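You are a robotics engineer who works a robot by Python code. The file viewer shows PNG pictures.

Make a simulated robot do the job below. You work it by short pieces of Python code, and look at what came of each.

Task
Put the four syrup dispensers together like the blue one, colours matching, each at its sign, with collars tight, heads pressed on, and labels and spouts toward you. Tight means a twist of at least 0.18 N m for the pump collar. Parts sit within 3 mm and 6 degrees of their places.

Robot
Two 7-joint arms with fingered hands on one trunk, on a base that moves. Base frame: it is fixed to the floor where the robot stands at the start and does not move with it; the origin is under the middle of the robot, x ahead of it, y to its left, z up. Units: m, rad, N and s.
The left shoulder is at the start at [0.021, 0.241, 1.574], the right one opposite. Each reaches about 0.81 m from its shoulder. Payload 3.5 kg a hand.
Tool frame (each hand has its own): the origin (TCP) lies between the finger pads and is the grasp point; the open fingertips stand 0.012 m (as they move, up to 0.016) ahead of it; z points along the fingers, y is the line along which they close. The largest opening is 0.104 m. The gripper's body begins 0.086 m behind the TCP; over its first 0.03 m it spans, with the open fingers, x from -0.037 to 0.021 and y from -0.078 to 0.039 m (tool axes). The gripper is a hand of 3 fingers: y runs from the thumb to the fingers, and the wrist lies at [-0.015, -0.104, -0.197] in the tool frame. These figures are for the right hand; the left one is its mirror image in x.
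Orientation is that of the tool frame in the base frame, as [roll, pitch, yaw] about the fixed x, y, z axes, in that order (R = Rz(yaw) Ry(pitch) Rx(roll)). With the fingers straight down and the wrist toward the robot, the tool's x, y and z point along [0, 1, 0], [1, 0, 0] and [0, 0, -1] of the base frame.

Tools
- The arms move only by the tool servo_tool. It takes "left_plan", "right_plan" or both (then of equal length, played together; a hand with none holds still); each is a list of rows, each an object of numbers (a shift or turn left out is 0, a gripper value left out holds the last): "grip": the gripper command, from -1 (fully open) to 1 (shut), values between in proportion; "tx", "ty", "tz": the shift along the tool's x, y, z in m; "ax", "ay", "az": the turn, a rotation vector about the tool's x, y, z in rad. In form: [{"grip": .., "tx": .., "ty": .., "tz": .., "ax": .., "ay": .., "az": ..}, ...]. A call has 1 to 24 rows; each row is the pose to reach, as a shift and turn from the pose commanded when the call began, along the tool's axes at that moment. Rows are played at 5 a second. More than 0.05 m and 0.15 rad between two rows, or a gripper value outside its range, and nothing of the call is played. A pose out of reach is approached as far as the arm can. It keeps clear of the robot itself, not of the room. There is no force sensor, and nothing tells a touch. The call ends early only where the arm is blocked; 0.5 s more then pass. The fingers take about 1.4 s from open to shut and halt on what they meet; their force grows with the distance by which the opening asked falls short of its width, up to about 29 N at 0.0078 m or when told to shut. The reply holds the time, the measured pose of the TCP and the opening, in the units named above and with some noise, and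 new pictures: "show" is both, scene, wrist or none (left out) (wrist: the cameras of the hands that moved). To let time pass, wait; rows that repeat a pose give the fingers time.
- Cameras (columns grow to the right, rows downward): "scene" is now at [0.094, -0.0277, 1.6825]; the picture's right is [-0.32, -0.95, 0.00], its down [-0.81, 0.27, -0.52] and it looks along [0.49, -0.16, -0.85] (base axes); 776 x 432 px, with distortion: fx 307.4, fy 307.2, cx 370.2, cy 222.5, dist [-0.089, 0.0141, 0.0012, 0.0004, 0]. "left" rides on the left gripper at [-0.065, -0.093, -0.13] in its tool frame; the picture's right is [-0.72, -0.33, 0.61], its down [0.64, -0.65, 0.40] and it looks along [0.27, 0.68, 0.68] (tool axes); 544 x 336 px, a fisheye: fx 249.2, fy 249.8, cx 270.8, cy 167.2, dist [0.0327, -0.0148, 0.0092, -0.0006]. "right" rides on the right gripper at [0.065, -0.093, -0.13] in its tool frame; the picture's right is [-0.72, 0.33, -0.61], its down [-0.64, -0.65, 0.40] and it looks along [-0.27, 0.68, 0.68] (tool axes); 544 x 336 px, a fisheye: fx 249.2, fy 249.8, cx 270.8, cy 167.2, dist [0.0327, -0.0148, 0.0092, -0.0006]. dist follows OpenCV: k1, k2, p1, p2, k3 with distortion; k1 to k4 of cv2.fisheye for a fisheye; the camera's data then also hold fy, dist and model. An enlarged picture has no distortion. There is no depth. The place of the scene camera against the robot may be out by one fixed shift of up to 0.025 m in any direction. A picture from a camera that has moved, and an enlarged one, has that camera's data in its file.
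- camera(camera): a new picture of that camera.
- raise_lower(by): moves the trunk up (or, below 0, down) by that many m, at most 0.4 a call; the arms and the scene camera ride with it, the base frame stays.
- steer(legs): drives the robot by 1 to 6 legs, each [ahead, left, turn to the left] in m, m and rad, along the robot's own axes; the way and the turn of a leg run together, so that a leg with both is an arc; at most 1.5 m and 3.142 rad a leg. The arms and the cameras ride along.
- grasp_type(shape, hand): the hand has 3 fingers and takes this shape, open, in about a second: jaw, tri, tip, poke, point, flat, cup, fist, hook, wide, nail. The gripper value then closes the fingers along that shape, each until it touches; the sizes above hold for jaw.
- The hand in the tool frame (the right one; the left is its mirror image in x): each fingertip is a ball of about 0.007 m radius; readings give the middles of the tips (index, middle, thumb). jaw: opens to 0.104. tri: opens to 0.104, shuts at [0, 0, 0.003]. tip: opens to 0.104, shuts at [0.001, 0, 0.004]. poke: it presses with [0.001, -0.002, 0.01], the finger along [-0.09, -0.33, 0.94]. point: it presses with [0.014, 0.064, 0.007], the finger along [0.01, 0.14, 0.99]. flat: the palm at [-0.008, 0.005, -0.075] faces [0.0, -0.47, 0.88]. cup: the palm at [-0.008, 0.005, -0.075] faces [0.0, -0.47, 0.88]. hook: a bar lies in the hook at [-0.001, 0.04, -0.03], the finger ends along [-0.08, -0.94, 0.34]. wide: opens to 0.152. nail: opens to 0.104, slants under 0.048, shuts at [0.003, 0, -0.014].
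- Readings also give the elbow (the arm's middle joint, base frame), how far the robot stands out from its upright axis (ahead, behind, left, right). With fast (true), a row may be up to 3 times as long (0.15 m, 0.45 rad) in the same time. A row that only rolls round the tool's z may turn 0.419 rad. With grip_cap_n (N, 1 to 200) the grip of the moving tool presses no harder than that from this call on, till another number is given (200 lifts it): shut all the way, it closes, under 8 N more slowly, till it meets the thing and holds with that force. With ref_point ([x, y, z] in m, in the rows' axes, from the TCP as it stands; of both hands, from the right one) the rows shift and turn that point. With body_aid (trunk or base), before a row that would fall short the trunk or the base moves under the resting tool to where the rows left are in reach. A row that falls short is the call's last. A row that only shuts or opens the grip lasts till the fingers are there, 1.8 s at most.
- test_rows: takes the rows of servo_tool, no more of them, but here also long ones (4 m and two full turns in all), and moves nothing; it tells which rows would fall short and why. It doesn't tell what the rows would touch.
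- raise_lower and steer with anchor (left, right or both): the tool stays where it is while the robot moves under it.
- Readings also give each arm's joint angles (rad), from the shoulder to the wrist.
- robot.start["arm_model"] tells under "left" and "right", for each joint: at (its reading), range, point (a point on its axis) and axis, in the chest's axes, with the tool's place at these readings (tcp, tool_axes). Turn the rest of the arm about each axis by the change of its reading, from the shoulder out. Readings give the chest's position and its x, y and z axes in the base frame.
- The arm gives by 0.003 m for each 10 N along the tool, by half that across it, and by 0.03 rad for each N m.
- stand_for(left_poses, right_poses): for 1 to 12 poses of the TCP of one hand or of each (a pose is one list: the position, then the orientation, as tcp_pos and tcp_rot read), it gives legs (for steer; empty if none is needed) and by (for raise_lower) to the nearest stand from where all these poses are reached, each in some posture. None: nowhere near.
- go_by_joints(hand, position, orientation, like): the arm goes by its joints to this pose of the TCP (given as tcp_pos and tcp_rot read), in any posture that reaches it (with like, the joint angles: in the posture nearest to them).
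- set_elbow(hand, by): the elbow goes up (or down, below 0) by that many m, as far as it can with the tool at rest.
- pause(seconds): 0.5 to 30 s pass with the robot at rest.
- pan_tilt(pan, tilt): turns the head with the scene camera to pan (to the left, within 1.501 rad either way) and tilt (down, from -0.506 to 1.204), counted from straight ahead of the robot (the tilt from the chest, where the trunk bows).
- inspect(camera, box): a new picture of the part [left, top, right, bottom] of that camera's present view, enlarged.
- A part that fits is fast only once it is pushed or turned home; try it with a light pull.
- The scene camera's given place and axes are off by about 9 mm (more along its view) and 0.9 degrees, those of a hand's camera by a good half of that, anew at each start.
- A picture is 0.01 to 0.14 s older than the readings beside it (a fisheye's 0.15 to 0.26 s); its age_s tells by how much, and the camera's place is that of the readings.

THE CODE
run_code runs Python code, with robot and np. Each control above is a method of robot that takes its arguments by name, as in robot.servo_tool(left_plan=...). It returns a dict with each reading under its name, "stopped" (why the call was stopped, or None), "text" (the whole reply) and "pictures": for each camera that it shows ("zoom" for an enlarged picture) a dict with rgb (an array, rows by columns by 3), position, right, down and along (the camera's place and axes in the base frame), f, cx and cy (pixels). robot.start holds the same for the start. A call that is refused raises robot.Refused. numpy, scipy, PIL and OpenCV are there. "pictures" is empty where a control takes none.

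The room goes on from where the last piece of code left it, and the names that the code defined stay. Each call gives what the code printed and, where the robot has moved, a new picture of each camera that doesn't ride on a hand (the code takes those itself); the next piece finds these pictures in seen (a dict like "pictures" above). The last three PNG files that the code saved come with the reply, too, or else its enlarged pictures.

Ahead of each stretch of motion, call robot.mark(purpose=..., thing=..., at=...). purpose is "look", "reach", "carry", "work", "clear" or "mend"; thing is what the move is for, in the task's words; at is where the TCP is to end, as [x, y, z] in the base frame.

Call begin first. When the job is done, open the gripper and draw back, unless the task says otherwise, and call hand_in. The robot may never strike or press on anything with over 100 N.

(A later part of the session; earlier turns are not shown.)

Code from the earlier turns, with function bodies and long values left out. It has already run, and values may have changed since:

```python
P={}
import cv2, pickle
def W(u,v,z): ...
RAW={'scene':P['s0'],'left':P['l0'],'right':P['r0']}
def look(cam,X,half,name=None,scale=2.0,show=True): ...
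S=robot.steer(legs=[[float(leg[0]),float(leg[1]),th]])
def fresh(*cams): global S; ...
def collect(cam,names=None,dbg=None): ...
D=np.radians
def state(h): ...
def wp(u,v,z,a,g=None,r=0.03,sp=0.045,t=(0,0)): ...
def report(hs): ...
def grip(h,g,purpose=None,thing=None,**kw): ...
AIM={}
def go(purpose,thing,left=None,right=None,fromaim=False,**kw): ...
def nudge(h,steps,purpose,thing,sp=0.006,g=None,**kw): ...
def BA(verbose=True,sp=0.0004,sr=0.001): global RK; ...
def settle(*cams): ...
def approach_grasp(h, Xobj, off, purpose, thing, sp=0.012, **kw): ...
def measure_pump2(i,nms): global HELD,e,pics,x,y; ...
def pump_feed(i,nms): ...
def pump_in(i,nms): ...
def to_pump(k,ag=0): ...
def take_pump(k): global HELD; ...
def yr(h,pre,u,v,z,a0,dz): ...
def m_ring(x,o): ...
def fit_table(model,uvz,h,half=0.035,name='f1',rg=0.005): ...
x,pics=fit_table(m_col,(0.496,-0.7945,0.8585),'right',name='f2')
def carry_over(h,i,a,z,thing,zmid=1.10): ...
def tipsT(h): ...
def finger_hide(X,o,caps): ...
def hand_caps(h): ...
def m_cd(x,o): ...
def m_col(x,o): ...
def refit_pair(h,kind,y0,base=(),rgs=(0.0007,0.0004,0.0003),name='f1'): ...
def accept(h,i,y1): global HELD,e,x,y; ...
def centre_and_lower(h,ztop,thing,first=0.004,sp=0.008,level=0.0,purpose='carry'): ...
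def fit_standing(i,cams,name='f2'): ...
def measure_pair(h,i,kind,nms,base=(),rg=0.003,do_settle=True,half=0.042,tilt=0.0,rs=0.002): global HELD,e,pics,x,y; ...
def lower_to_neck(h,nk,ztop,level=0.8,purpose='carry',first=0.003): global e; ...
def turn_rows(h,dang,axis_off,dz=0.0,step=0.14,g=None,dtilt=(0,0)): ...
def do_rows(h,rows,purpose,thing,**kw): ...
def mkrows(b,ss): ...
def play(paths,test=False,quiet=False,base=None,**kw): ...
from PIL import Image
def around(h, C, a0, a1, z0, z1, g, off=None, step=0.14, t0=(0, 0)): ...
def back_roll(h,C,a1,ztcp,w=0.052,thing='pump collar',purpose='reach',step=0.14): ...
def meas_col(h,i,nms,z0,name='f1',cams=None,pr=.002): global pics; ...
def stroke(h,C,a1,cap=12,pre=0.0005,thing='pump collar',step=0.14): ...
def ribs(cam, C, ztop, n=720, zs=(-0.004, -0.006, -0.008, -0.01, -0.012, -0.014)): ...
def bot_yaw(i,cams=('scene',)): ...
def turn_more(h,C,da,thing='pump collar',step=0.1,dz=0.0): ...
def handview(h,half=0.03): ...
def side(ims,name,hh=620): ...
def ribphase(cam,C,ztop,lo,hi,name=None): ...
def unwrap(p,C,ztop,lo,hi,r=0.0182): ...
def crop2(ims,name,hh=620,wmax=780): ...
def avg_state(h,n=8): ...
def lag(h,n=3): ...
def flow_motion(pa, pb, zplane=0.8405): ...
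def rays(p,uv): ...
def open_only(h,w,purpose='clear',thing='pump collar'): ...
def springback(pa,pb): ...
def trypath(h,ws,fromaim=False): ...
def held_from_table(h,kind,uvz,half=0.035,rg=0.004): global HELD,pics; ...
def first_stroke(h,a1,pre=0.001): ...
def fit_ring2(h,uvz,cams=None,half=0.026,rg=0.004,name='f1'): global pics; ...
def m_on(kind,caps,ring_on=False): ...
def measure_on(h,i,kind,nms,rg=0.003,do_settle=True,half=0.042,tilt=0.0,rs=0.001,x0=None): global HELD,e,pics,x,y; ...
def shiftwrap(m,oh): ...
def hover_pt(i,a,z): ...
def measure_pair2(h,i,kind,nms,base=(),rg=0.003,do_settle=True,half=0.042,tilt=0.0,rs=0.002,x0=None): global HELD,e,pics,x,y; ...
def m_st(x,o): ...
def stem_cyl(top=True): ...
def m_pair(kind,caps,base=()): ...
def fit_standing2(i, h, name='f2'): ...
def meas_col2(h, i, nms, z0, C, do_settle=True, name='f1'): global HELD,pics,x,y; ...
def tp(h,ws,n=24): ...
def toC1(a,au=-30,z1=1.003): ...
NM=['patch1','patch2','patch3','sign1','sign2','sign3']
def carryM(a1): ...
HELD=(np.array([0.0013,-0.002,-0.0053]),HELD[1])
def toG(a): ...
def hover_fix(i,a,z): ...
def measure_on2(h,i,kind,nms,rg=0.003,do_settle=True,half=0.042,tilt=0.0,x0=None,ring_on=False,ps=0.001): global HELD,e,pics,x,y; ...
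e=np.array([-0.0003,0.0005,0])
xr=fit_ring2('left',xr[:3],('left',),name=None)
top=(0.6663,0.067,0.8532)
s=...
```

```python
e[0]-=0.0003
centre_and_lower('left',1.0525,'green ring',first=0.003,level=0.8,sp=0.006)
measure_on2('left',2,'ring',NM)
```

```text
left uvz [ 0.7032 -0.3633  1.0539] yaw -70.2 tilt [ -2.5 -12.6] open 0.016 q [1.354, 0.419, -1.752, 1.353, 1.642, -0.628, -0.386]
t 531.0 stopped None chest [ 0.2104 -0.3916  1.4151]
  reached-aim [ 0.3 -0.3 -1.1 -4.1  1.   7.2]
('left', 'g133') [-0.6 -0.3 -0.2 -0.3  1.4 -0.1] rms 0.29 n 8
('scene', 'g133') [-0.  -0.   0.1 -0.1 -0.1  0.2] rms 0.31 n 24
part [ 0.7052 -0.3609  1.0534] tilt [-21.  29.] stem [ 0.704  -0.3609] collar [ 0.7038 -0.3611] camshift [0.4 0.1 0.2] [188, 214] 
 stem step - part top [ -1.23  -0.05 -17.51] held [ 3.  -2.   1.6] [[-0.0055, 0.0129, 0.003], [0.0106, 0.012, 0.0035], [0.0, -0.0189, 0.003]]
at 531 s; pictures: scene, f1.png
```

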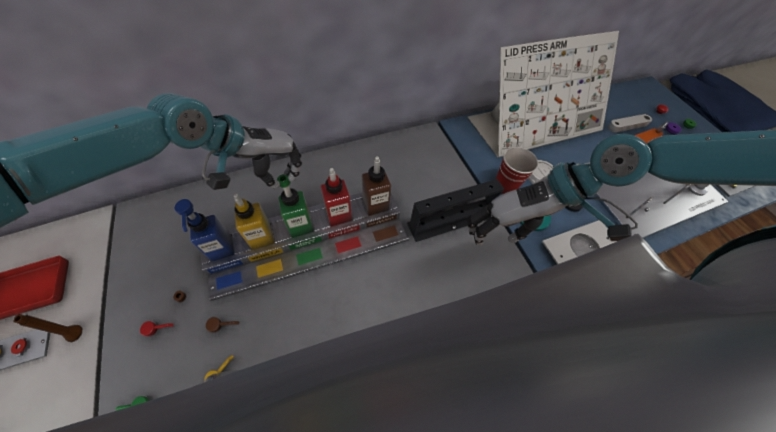

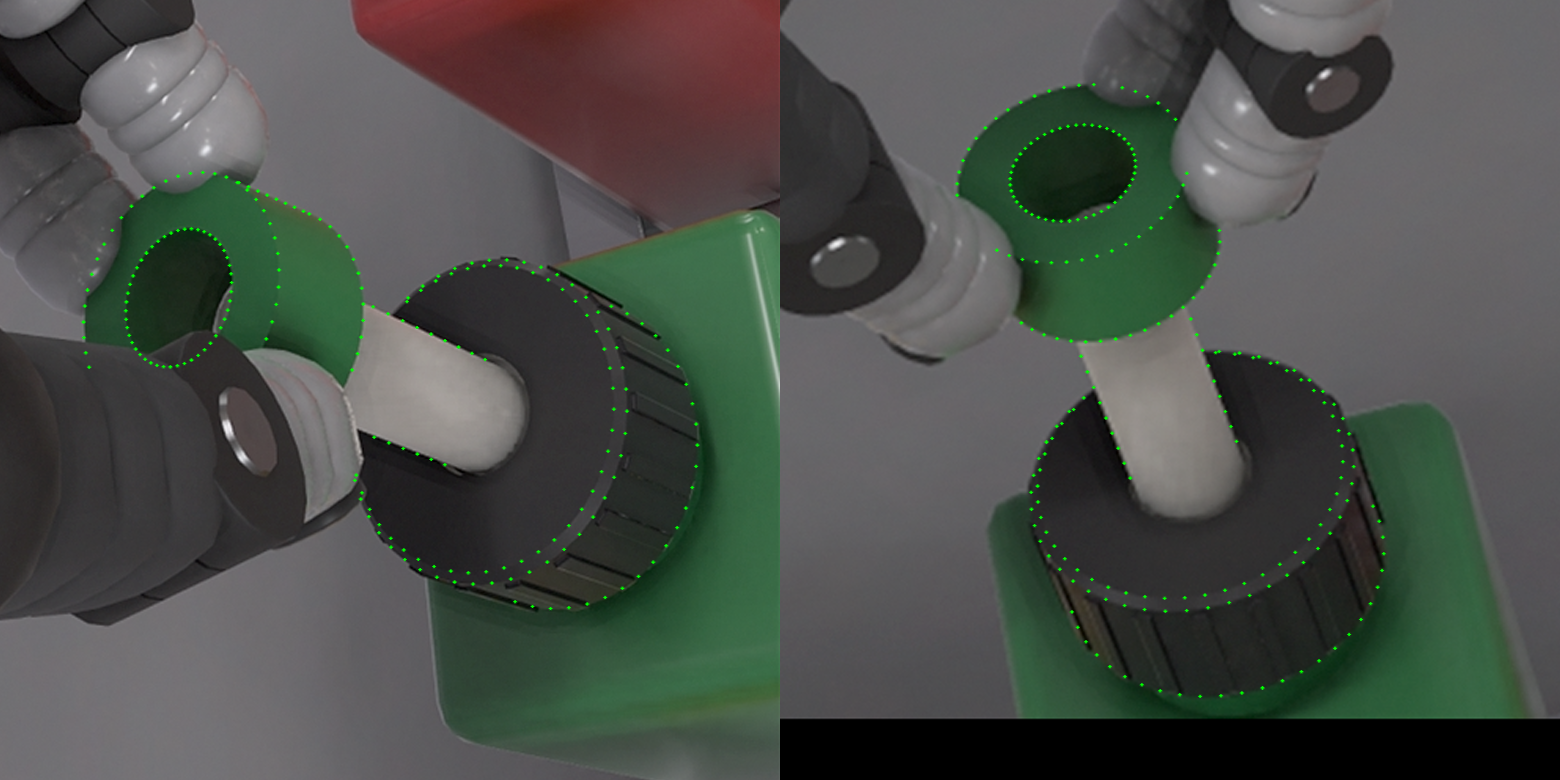

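```python
e=np.array([-0.001,0.0,0])
centre_and_lower('left',1.0445,'green ring',first=0.0015,level=0.5,sp=0.004)
measure_on2('left',2,'ring',NM,tilt=0.03)
```

```text
left uvz [ 0.7015 -0.3636  1.0455] yaw -70.2 tilt [  6.1 -27.6] open 0.016 q [1.342, 0.417, -1.77, 1.358, 1.599, -0.6, -0.36]
t 532.5 stopped None chest [ 0.2104 -0.3916  1.4151]
  reached-aim [-0.4 -0.6 -0.5 -4.1 -1.   6.8]
('left', 'g134') [-1.   0.3 -0.5  1.1  2.3 -0.2] rms 0.31 n 8
('scene', 'g134') [-0.  -0.   0.1 -0.1 -0.1  0.1] rms 0.31 n 24
part [ 0.704  -0.3612  1.043 ] tilt [ 15. -11.] stem [ 0.7041 -0.3611] collar [ 0.704  -0.3612] camshift [-0.3  0.2  0.7] [224, 249] 
 stem step - part top [ 0.12  0.08 -7.11] held [ 3.4 -1.7  2. ] [[-0.0055, 0.0126, 0.0037], [0.0106, 0.012, 0.0035], [0.0007, -0.0181, 0.0034]]
at 533 s; pictures: scene, f1.png
```

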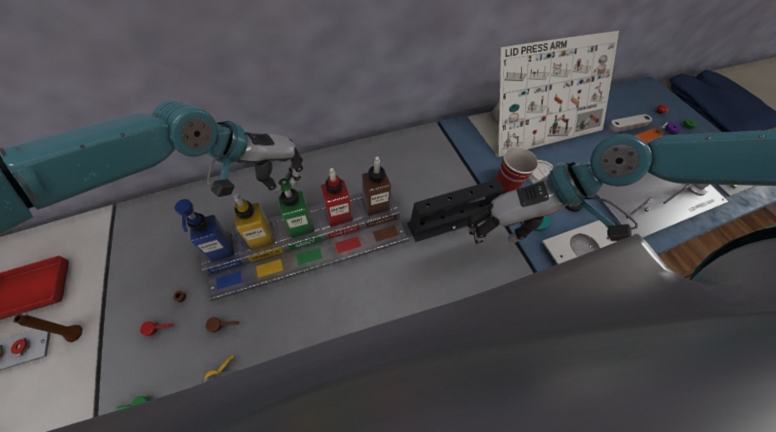

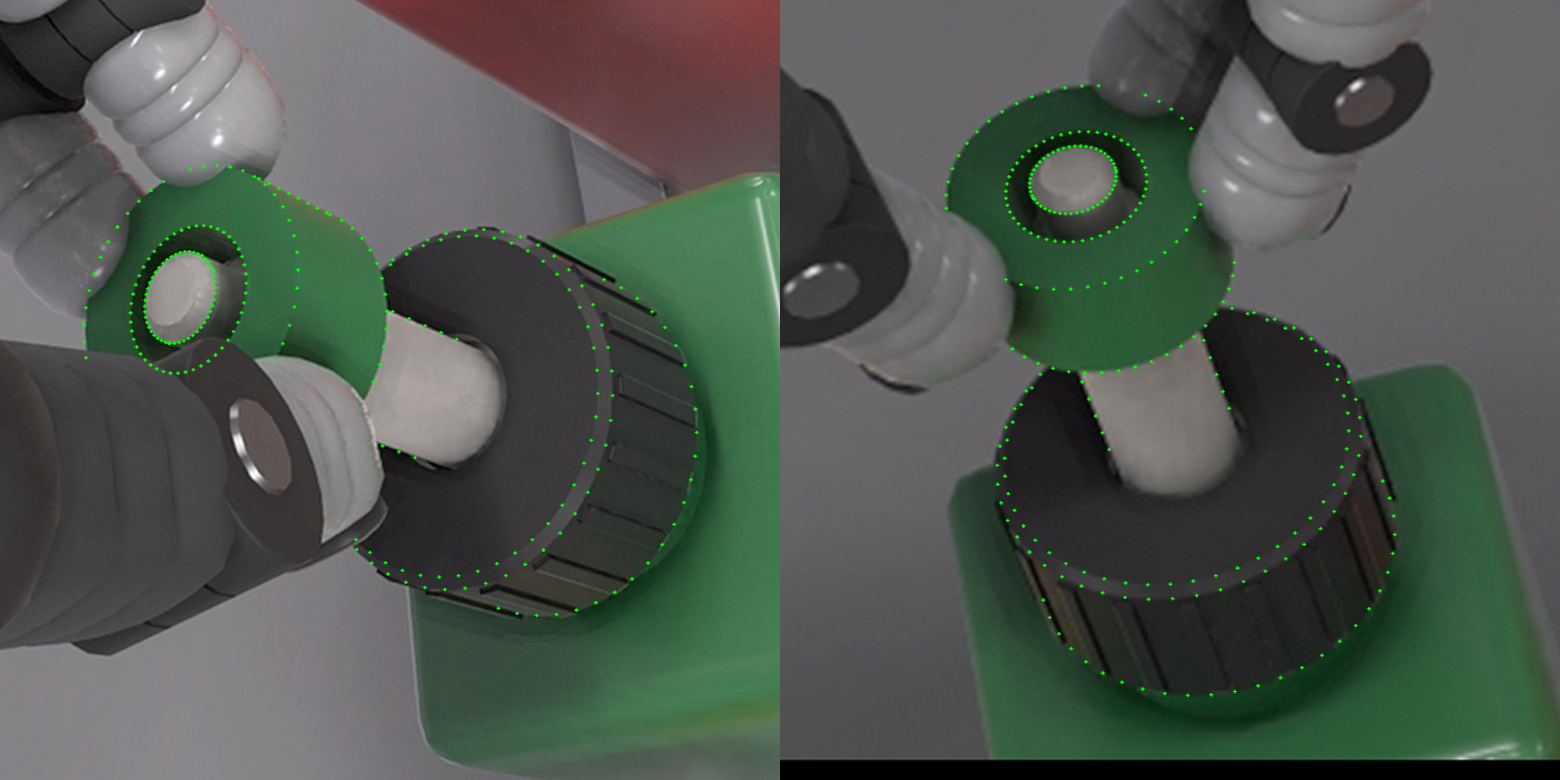

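```python
nudge('left',[[0,0,1.0155-x[2]]],'carry','green ring',sp=0.007)
open_only('left',0.046,thing='green ring');s=state('left')
def toB(a): return [wp(s[0],s[1],1.075,-70,r=0.015,sp=0.03),wp(0.59,-0.24,1.10,(a-70)/2,r=0.08),wp(0.60,-0.07,1.04,a,r=0.05),wp(0.6214,-0.0486,0.97,a,r=0.03),wp(0.6214,-0.0486,0.91,a)]
for a in (-40,-25,-10):
    for b in (-60,-50,-40):
        print(a,b,tp('left',toB(a)+[wp(0.6214,-0.0486,0.852,a,r=0.001),wp(0.61,-0.05,0.97,a),wp(0.58,-0.2,1.11,(a+b)/2,r=0.08),wp(0.7037,-0.5573,1.09,b,r=0.01),wp(0.7037,-0.5573,1.013,b)]))
fresh('scene');look('scene',W(0.7035,-0.36,1.0),0.06,'b',1.3)
```

```text
left uvz [ 0.702  -0.3636  1.0185] yaw -70.1 tilt [  4.7 -32.3] open 0.0153 q [1.281, 0.391, -1.763, 1.293, 1.597, -0.572, -0.412]
t 534.3 stopped None chest [ 0.2104 -0.3916  1.4151]
  reached-aim [ 0.1 -0.6 -0.  -2.1 -2.4  2.1]
left uvz [ 0.702  -0.3634  1.0183] yaw -70.1 tilt [  4.7 -32.3] open 0.0441 q [1.281, 0.391, -1.765, 1.293, 1.597, -0.571, -0.412]
t 535.8 stopped None chest [ 0.2103 -0.3915  1.4151]
[[-0.0057, 0.0299, 0.0038], [0.0107, 0.0301, 0.0037], [0.0004, -0.0308, 0.0035]]
-40 -60 ok
-40 -50 ok
-40 -40 ok
-25 -60 ok
-25 -50 ok
-25 -40 ok
-10 -60 ok
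-10 -50 ok
-10 -40 ok
at 536 s; pictures: scene, b.png
```

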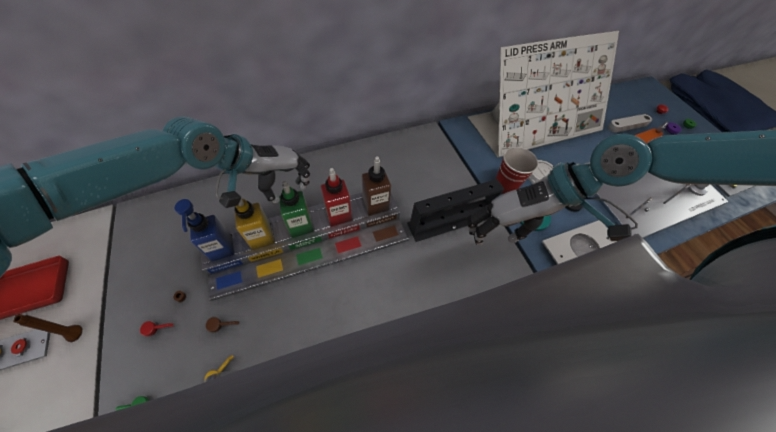

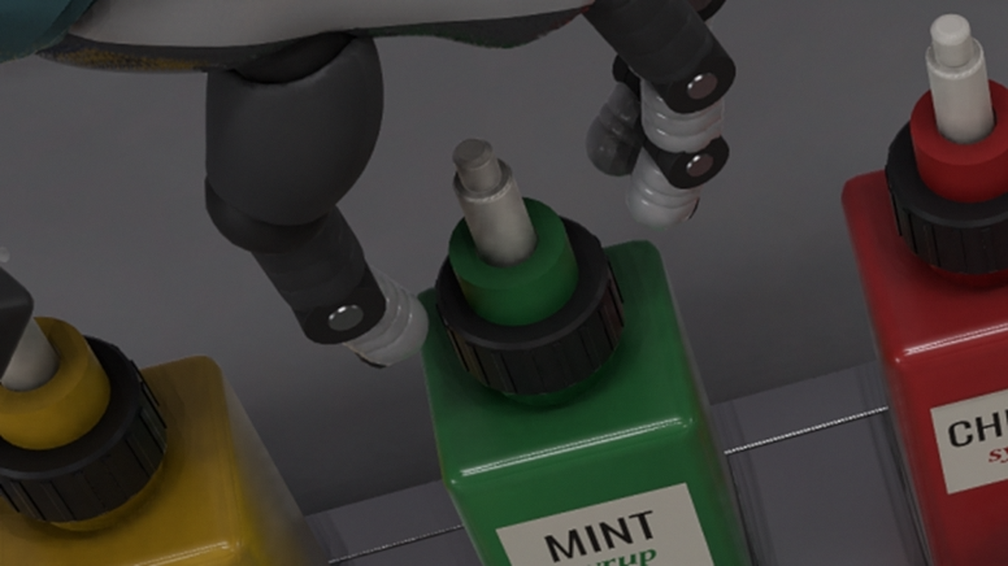

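```python
a=-25
go('reach','brown ring',left=[wp(s[0],s[1],1.075,-70,r=0.015,sp=0.03),wp(0.57,-0.24,1.11,-50,r=0.08),wp(0.585,-0.06,1.06,a,r=0.05),wp(0.6214,-0.0486,0.97,a,r=0.03),wp(0.6214,-0.0486,0.91,a)],fromaim=True)
settle('left','scene');xr=fit_ring2('left',(0.6214,-0.0486,0.8535),('left',),rg=0.006)
```

```text
left uvz [ 0.6236 -0.0501  0.9099] yaw -25.4 tilt [0.2 5. ] open 0.0441 q [0.969, 1.079, -1.805, 1.527, 0.604, -0.201, 0.764]
t 539.3 stopped None chest [ 0.2103 -0.3904  1.4134]
  reached-aim [ 2.2 -1.5 -0.1 -6.5  0.2  5. ]
('left', 'g136') [ 0.8 -0.   0.4  0.2 -0.9 -0.2] rms 0.41 n 20
('scene', 'g136') [-0.  -0.   0.   0.1  0.  -0. ] rms 0.25 n 44
ring [ 0.6254 -0.0476  0.853 ] [137]
at 540 s; pictures: scene, f1.png
```

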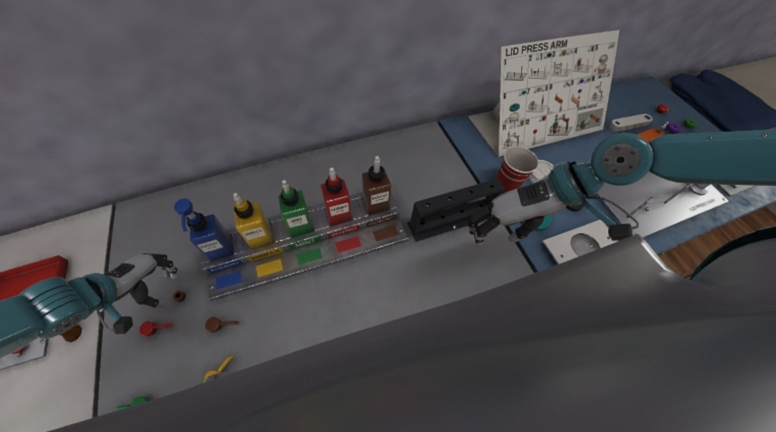

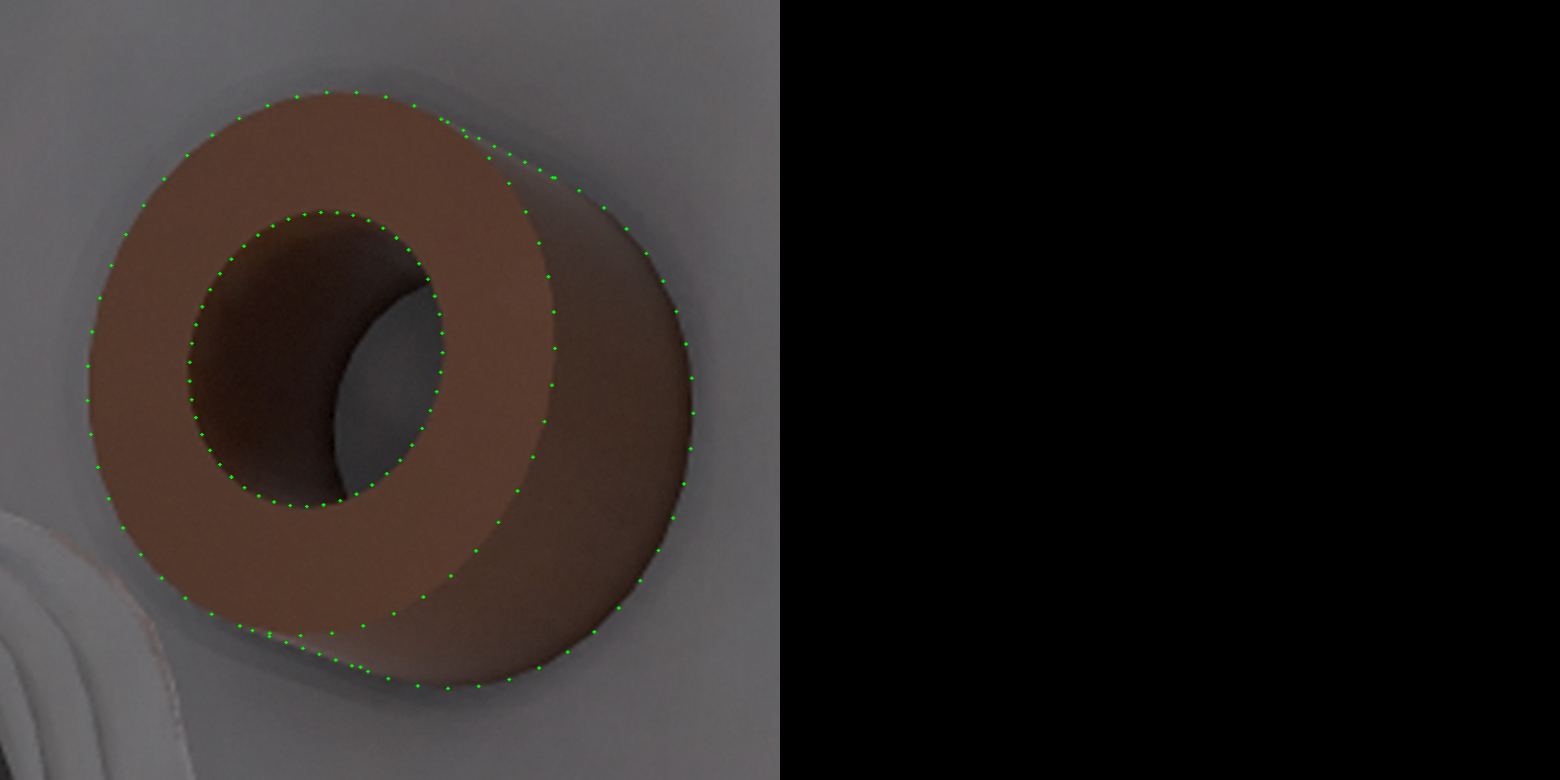

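```python
top=(0.6252,-0.0476,0.8532)
approach_grasp('left',W(*top),[0.002,-0.0012,-0.0015],'reach','brown ring',sp=0.02)
grip('left',1,grip_cap_n=8)
settle('left');xh=held_from_table('left','ring',top,half=0.028);print(S['left_opening'],S['left_fingertips'])
s=state('left')
def carryH(b,z=1.066):
    hv=hover_fix(4,b,z)
    return [wp(s[0]-0.003,s[1],0.93,-25,sp=0.03,r=0.03),wp(0.57,-0.09,1.10,-35,r=0.08),wp(0.60,-0.35,1.115,-55,r=0.08),wp(hv[0]-0.01,hv[1]+0.01,1.095,b,r=0.02),wp(hv[0],hv[1],1.08,b,r=0.008,sp=0.02),wp(*hv,b,sp=0.012)]
ok=[b for b in (-78,-75,-72,-68,-64,-60) if tp('left',carryH(b)+[wp(*hover_fix(4,b,1.012),b)])=='ok'];print(ok)
```

```text
shift [  2.3448   0.4287 -58.3152]
left uvz [ 0.6235 -0.0491  0.8532] yaw -25.4 tilt [1.  6.8] open 0.0441 q [0.813, 0.937, -1.728, 1.281, 0.548, -0.087, 0.777]
t 540.8 stopped None chest [ 0.2104 -0.3905  1.4134]
  reached-aim [-0.2 -1.   1.5 -6.5  1.   6.8]
left uvz [ 0.6237 -0.0494  0.8521] yaw -25.4 tilt [1.9 6.4] open 0.0179 q [0.812, 0.939, -1.724, 1.281, 0.546, -0.091, 0.777]
t 542.7 stopped None chest [ 0.2103 -0.3904  1.4134]
[[-0.0057, 0.0152, 0.0043], [0.0108, 0.0153, 0.0043], [0.0001, -0.0172, 0.0034]]
part [ 0.6249 -0.0468  0.8537 -0.0215  0.0137] held [ 3.2  0.4 -1.4]
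0.0183 [[-0.0057, 0.0152, 0.0043], [0.0108, 0.0153, 0.0043], [0.0001, -0.0172, 0.0034]]
[-75, -72, -68, -64, -60]
at 543 s; pictures: scene, f1.png
```

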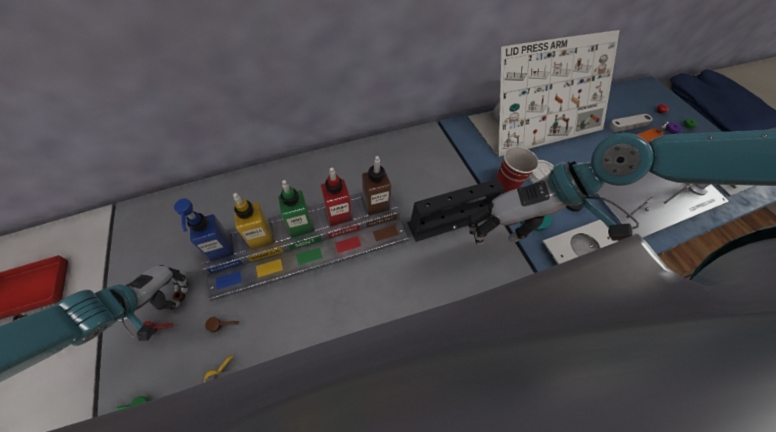

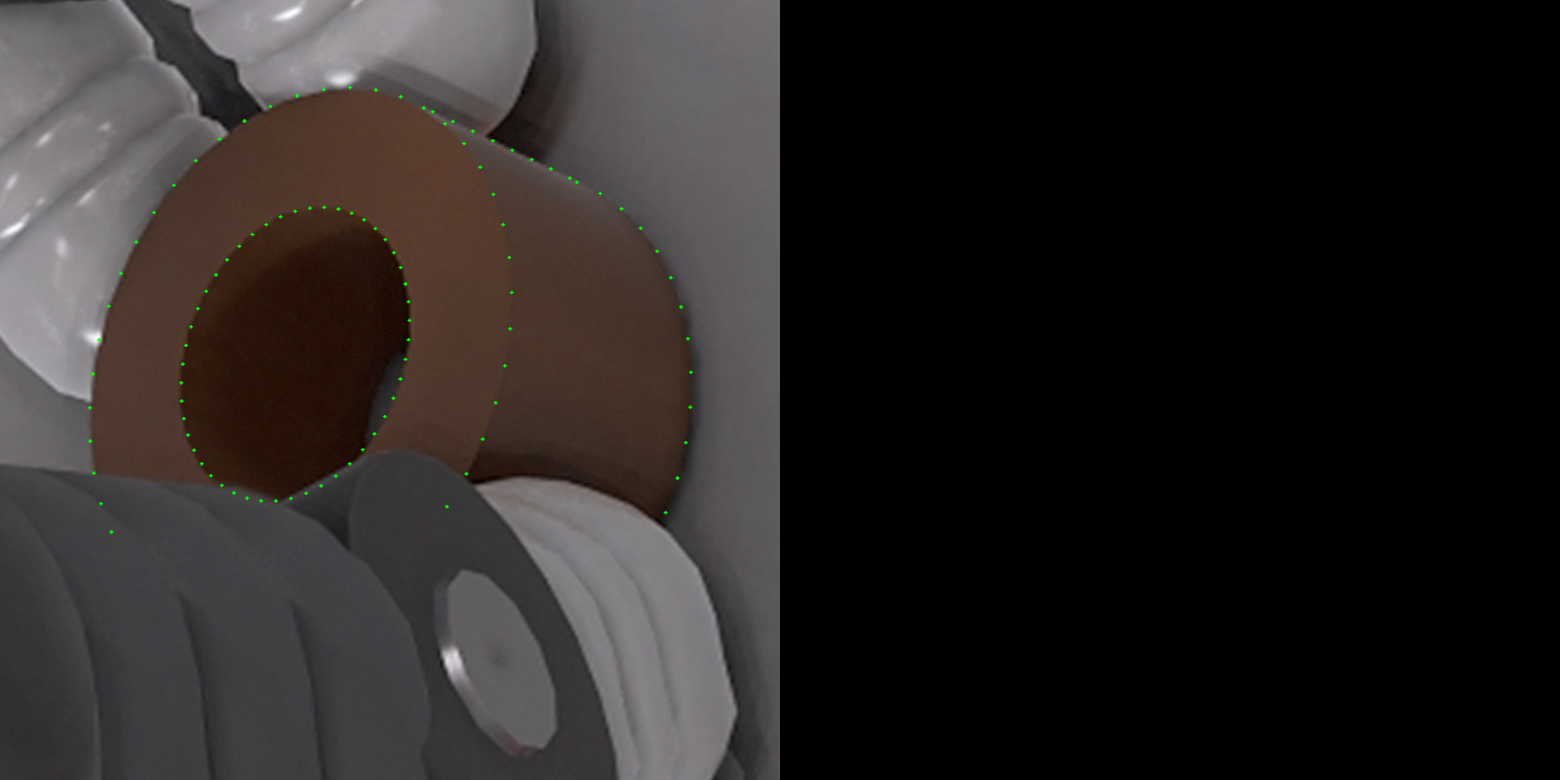

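```python
r=go('carry','brown ring',left=carryH(-70),fromaim=True)
NH=['patch2','patch3','patch4','sign2','sign3','sign4']
if r: measure_on2('left',4,'ring',NH,tilt=0.03,rg=0.004)
```

```text
left uvz [ 0.7019 -0.5598  1.0643] yaw -70.4 tilt [0.2 1.1] open 0.0159 q [1.288, -0.218, -1.62, 0.721, 1.58, -0.744, -0.363]
t 547.7 stopped None chest [ 0.2102 -0.3904  1.4136]
  reached-aim [ 0.9 -1.5 -0.3 -7.1  0.2  1.1]
('left', 'g138') [ 0.6 -0.6  0.1 -1.4 -1.2  0. ] rms 0.22 n 4
('scene', 'g138') [ 0.   0.  -0.1 -0.1  0.1  0.2] rms 0.20 n 24
part [ 0.7049 -0.5583  1.0648] tilt [37. -3.] stem [ 0.7045 -0.5577] collar [ 0.7036 -0.557 ] camshift [0.  0.4 0.3] [222, 234] 
 stem step - part top [ -0.44   0.61 -28.92] held [ 4.1  1.2 -0.7] [[-0.0057, 0.0152, 0.0043], [0.0108, 0.0153, 0.0043], [0.0001, -0.0172, 0.0034]]
at 548 s; pictures: scene, f1.png
```

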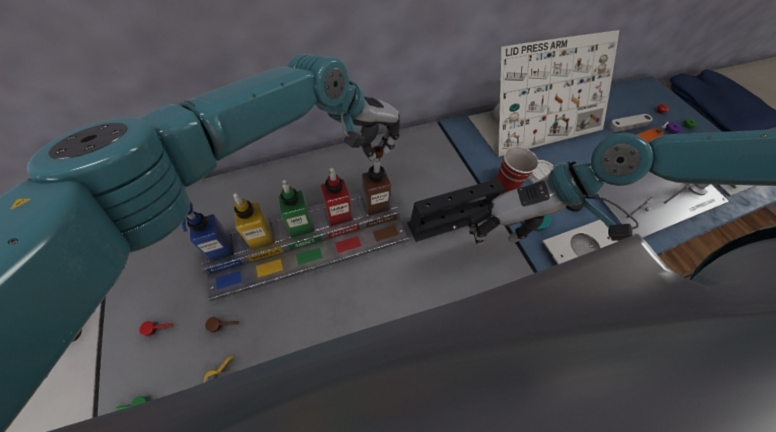

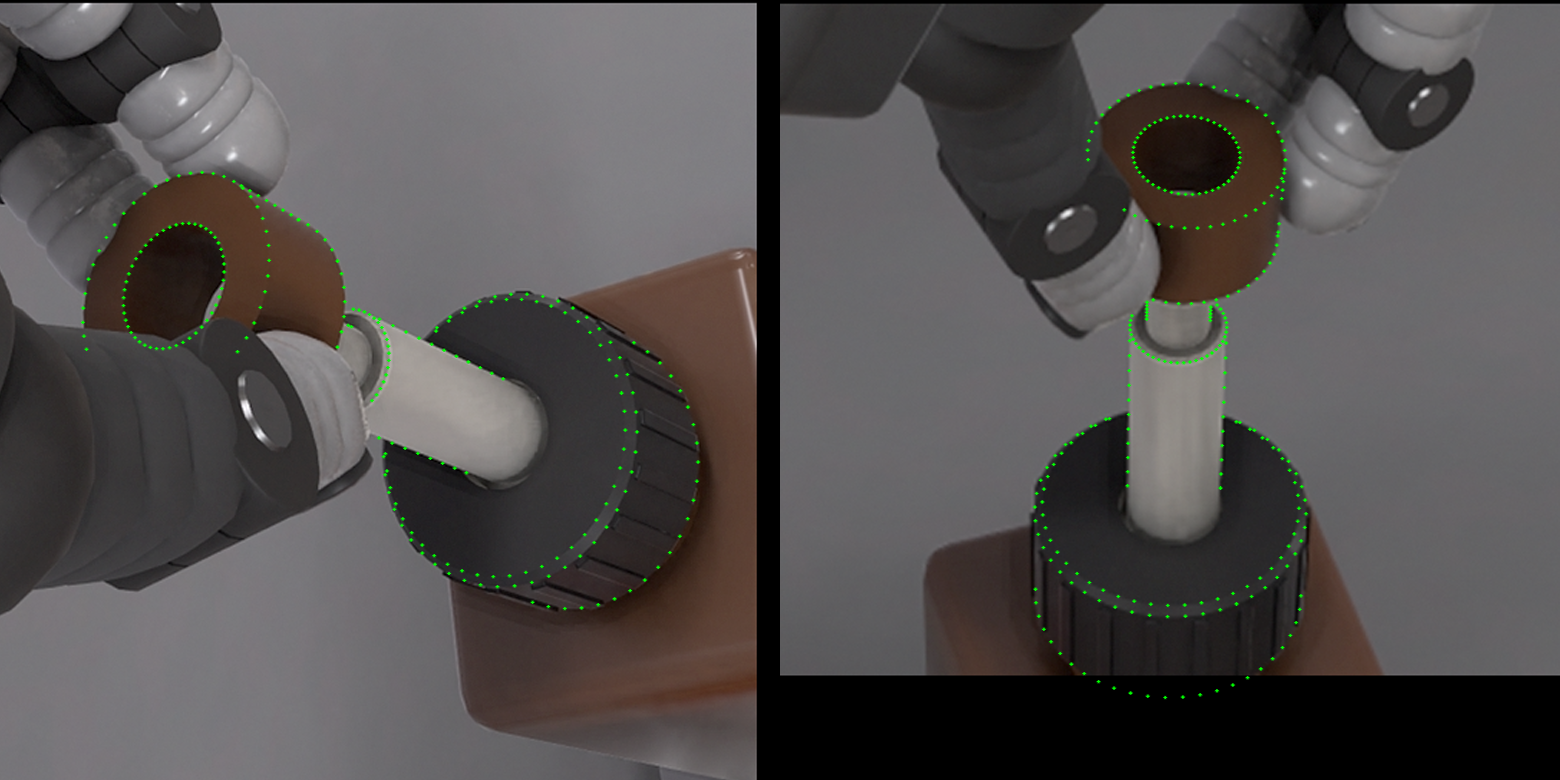

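```python
e[0]-=0.0003
centre_and_lower('left',1.0525,'brown ring',first=0.003,level=0.8,sp=0.006)
measure_on2('left',4,'ring',NH,tilt=0.02)
```

```text
left uvz [ 0.6995 -0.5588  1.051 ] yaw -70.3 tilt [-26.5   1.1] open 0.0159 q [1.25, -0.213, -1.607, 0.71, 1.578, -0.709, -0.396]
t 549.5 stopped None chest [ 0.2103 -0.3903  1.4136]
  reached-aim [-0.7 -1.1 -1.3 -4.9  2.7 -1.7]
('left', 'g139') [-0.7  0.1 -0.   0.2  1.5 -0.1] rms 0.26 n 4
('scene', 'g139') [ 0.   0.  -0.  -0.1  0.   0.3] rms 0.21 n 24
part [ 0.7036 -0.5588  1.0514] tilt [11. -5.] stem [ 0.7044 -0.5576] collar [ 0.7037 -0.5569] camshift [ 0.4 -0.1  0. ] [193, 208] 
 stem step - part top [  0.81   1.19 -15.53] held [ 3.7  0.3 -1.2] [[-0.006, 0.0136, 0.0042], [0.0108, 0.0153, 0.0043], [0.0001, -0.0172, 0.0034]]
at 550 s; pictures: scene, f1.png
```

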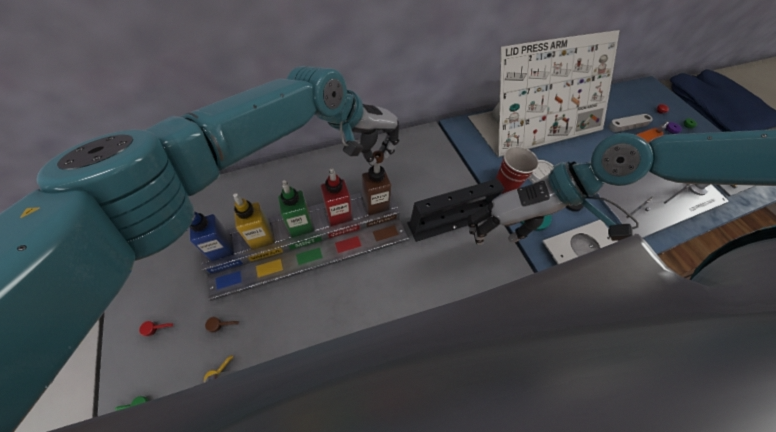

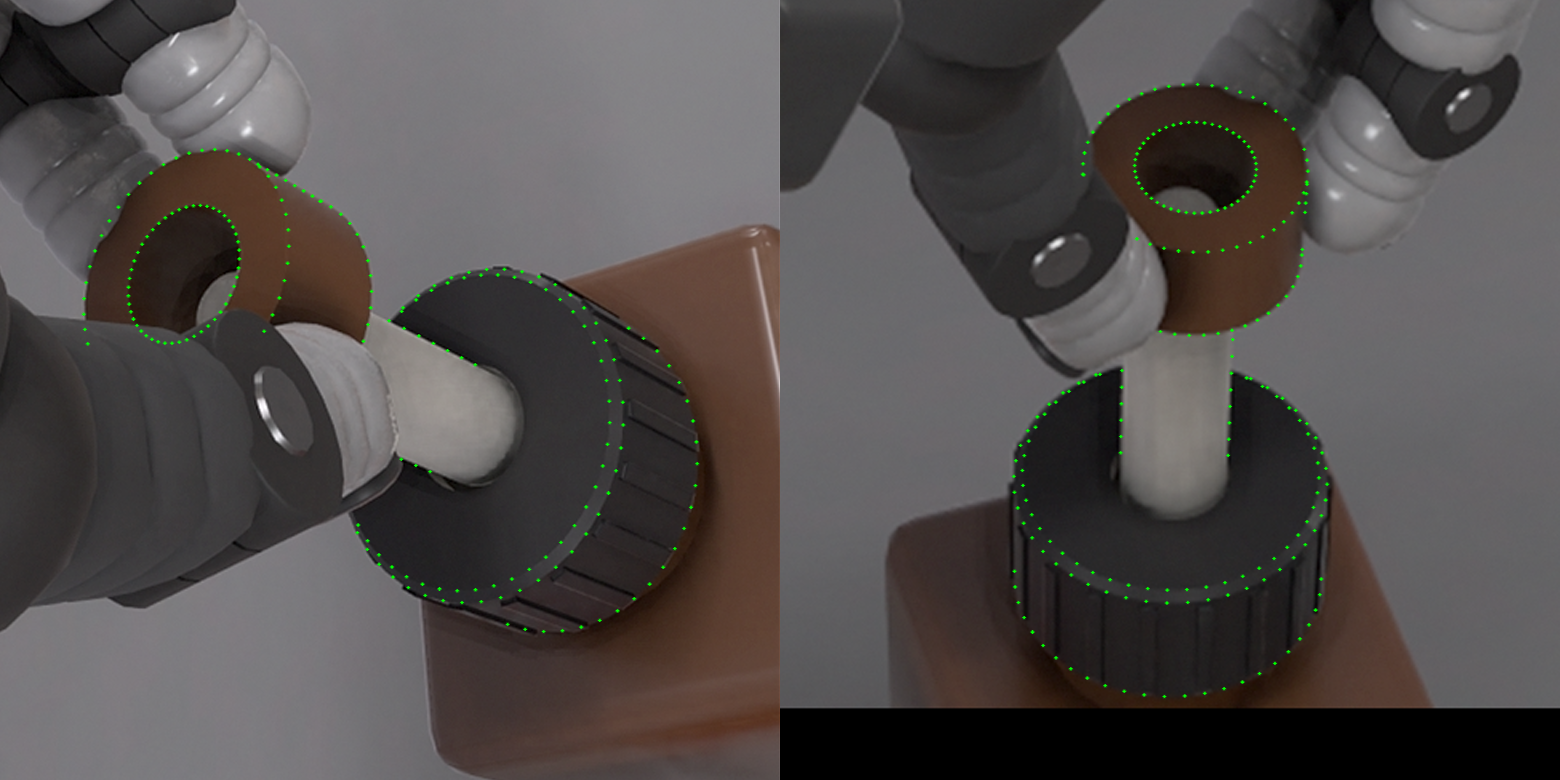

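```python
e=np.array([0.0006,0.001,0])
centre_and_lower('left',1.0445,'brown ring',first=0.0007,level=0.0,sp=0.004)
measure_on2('left',4,'ring',NH,tilt=0.03)
```

```text
left uvz [ 0.6997 -0.5588  1.0441] yaw -70.3 tilt [-27.2   3. ] open 0.0159 q [1.234, -0.222, -1.602, 0.686, 1.583, -0.703, -0.424]
t 550.6 stopped None chest [ 0.2103 -0.3906  1.4135]
  reached-aim [-1.1 -2.1 -1.3 -4.9  2.   0.2]
('left', 'g140') [ 0.1 -0.3 -0.  -0.6 -0.3  0. ] rms 0.17 n 4
('scene', 'g140') [ 0.  -0.  -0.  -0.1 -0.   0.3] rms 0.21 n 24
part [ 0.7042 -0.558   1.0446] tilt [12. -3.] stem [ 0.7044 -0.5577] collar [ 0.7038 -0.5572] camshift [-0.2  0.5  0.6] [180, 200] 
 stem step - part top [ 0.2   0.29 -8.66] held [ 4.2  1.2 -0.4] [[-0.006, 0.0136, 0.0042], [0.0108, 0.0153, 0.0043], [0.0001, -0.0172, 0.0034]]
at 551 s; pictures: scene, f1.png
```

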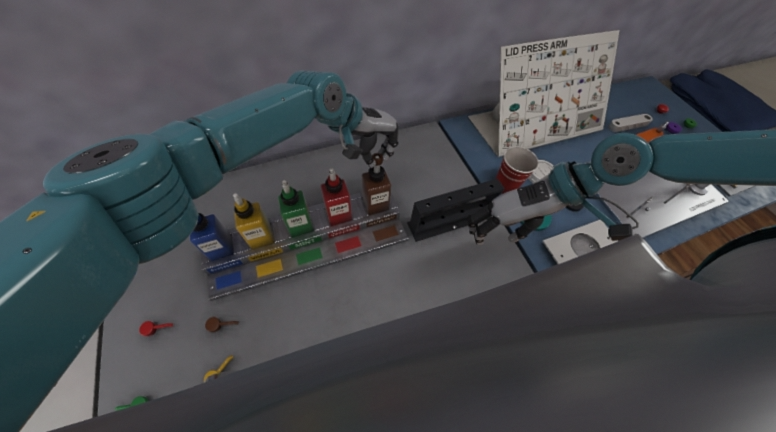

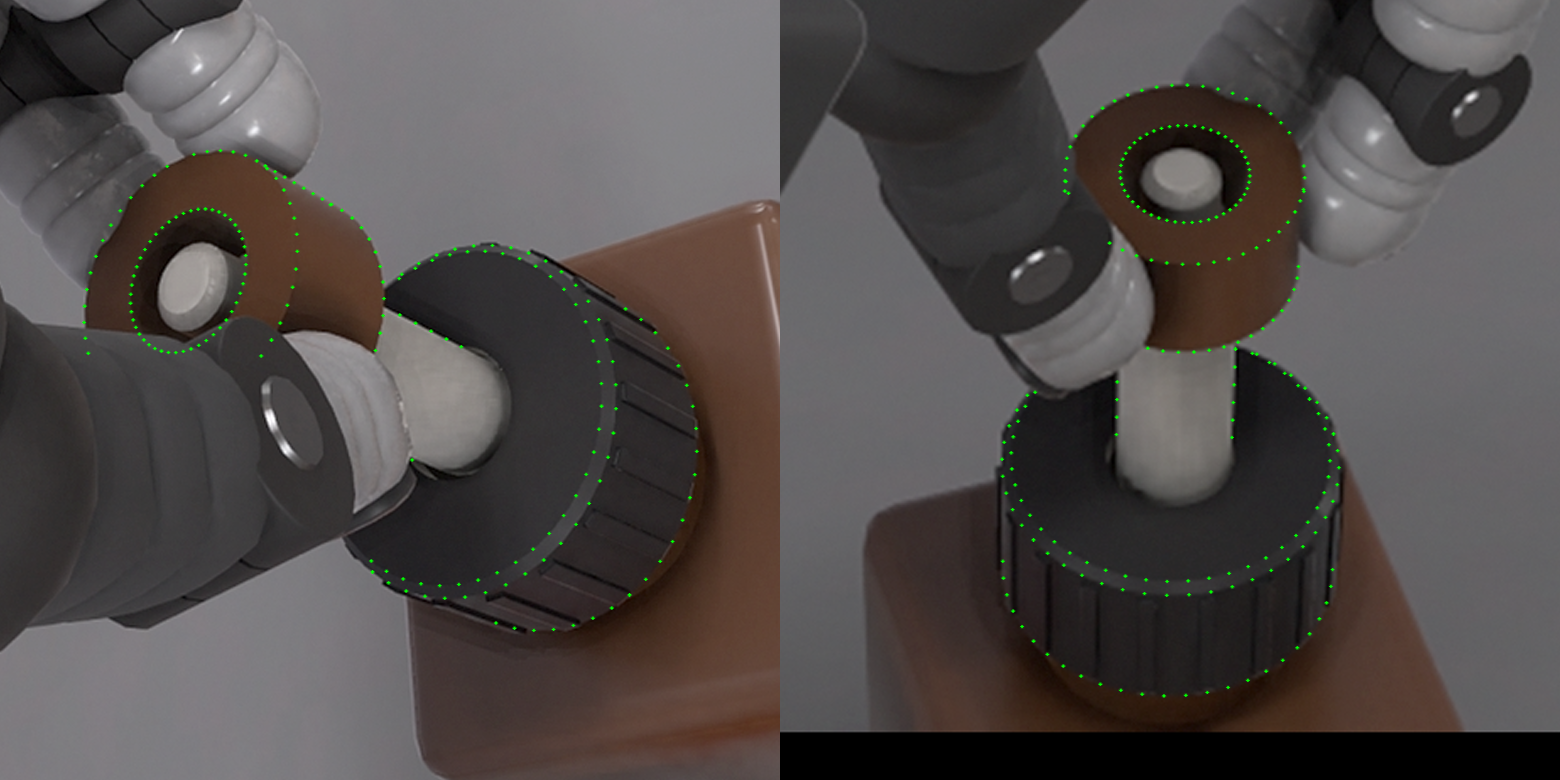

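```python
nudge('left',[[0.0002,0.0003,1.0158-x[2]]],'carry','brown ring',sp=0.007)
open_only('left',0.046,thing='brown ring')
settle('scene','left','right');collect('scene',None);BA(0)
HD={'yellow':(0.4196,-0.1116,-58),'brown':(0.5285,-0.124,-103),'red':(0.563,0.021,-100),'green':(0.413,0.038,77)}
ims=[]
for n,(u,v,a) in HD.items():
    z=look('scene',W(u+0.02*np.cos(D(a)),v+0.02*np.sin(D(a)),0.853),0.05);P['head_'+n]=z
    a_=np.clip((z['rgb']/255.)**0.7*255,0,255).astype(np.uint8);k=min(780/a_.shape[1],500/a_.shape[0]);a_=cv2.resize(a_,None,fx=k,fy=k,interpolation=cv2.INTER_CUBIC);c=np.zeros((500,780,3),np.uint8);c[:a_.shape[0],:a_.shape[1]]=a_;ims.append(c)
Image.fromarray(np.vstack([np.hstack(ims[:2]),np.hstack(ims[2:])])).save('a.png')
Image.fromarray(RAW['right']['rgb']).resize((1088,672)).save('b.png')
look('right',W(0.69,-0.165,1.035),0.06,'c',1.5)
```

```text
left uvz [ 0.6995 -0.5573  1.0161] yaw -70.2 tilt [-26.8  -1.1] open 0.0186 q [1.168, -0.276, -1.567, 0.548, 1.604, -0.682, -0.553]
t 552.4 stopped None chest [ 0.2104 -0.3906  1.4135]
  reached-aim [-1.6 -0.9 -0.6 -3.9  2.4 -3.9]
left uvz [ 0.6992 -0.5572  1.0162] yaw -70.2 tilt [-25.9   2.4] open 0.0442 q [1.168, -0.274, -1.567, 0.55, 1.602, -0.682, -0.552]
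t 553.8 stopped None chest [ 0.2103 -0.3904  1.4136]
[[-0.0059, 0.0289, 0.0035], [0.011, 0.0298, 0.004], [-0.0004, -0.0304, 0.0033]]
('scene', 'g141') [-0.   0.   0.   0.1  0.  -0. ] rms 0.26 n 40
at 554 s; pictures: scene, a.png, b.png, c.png
```

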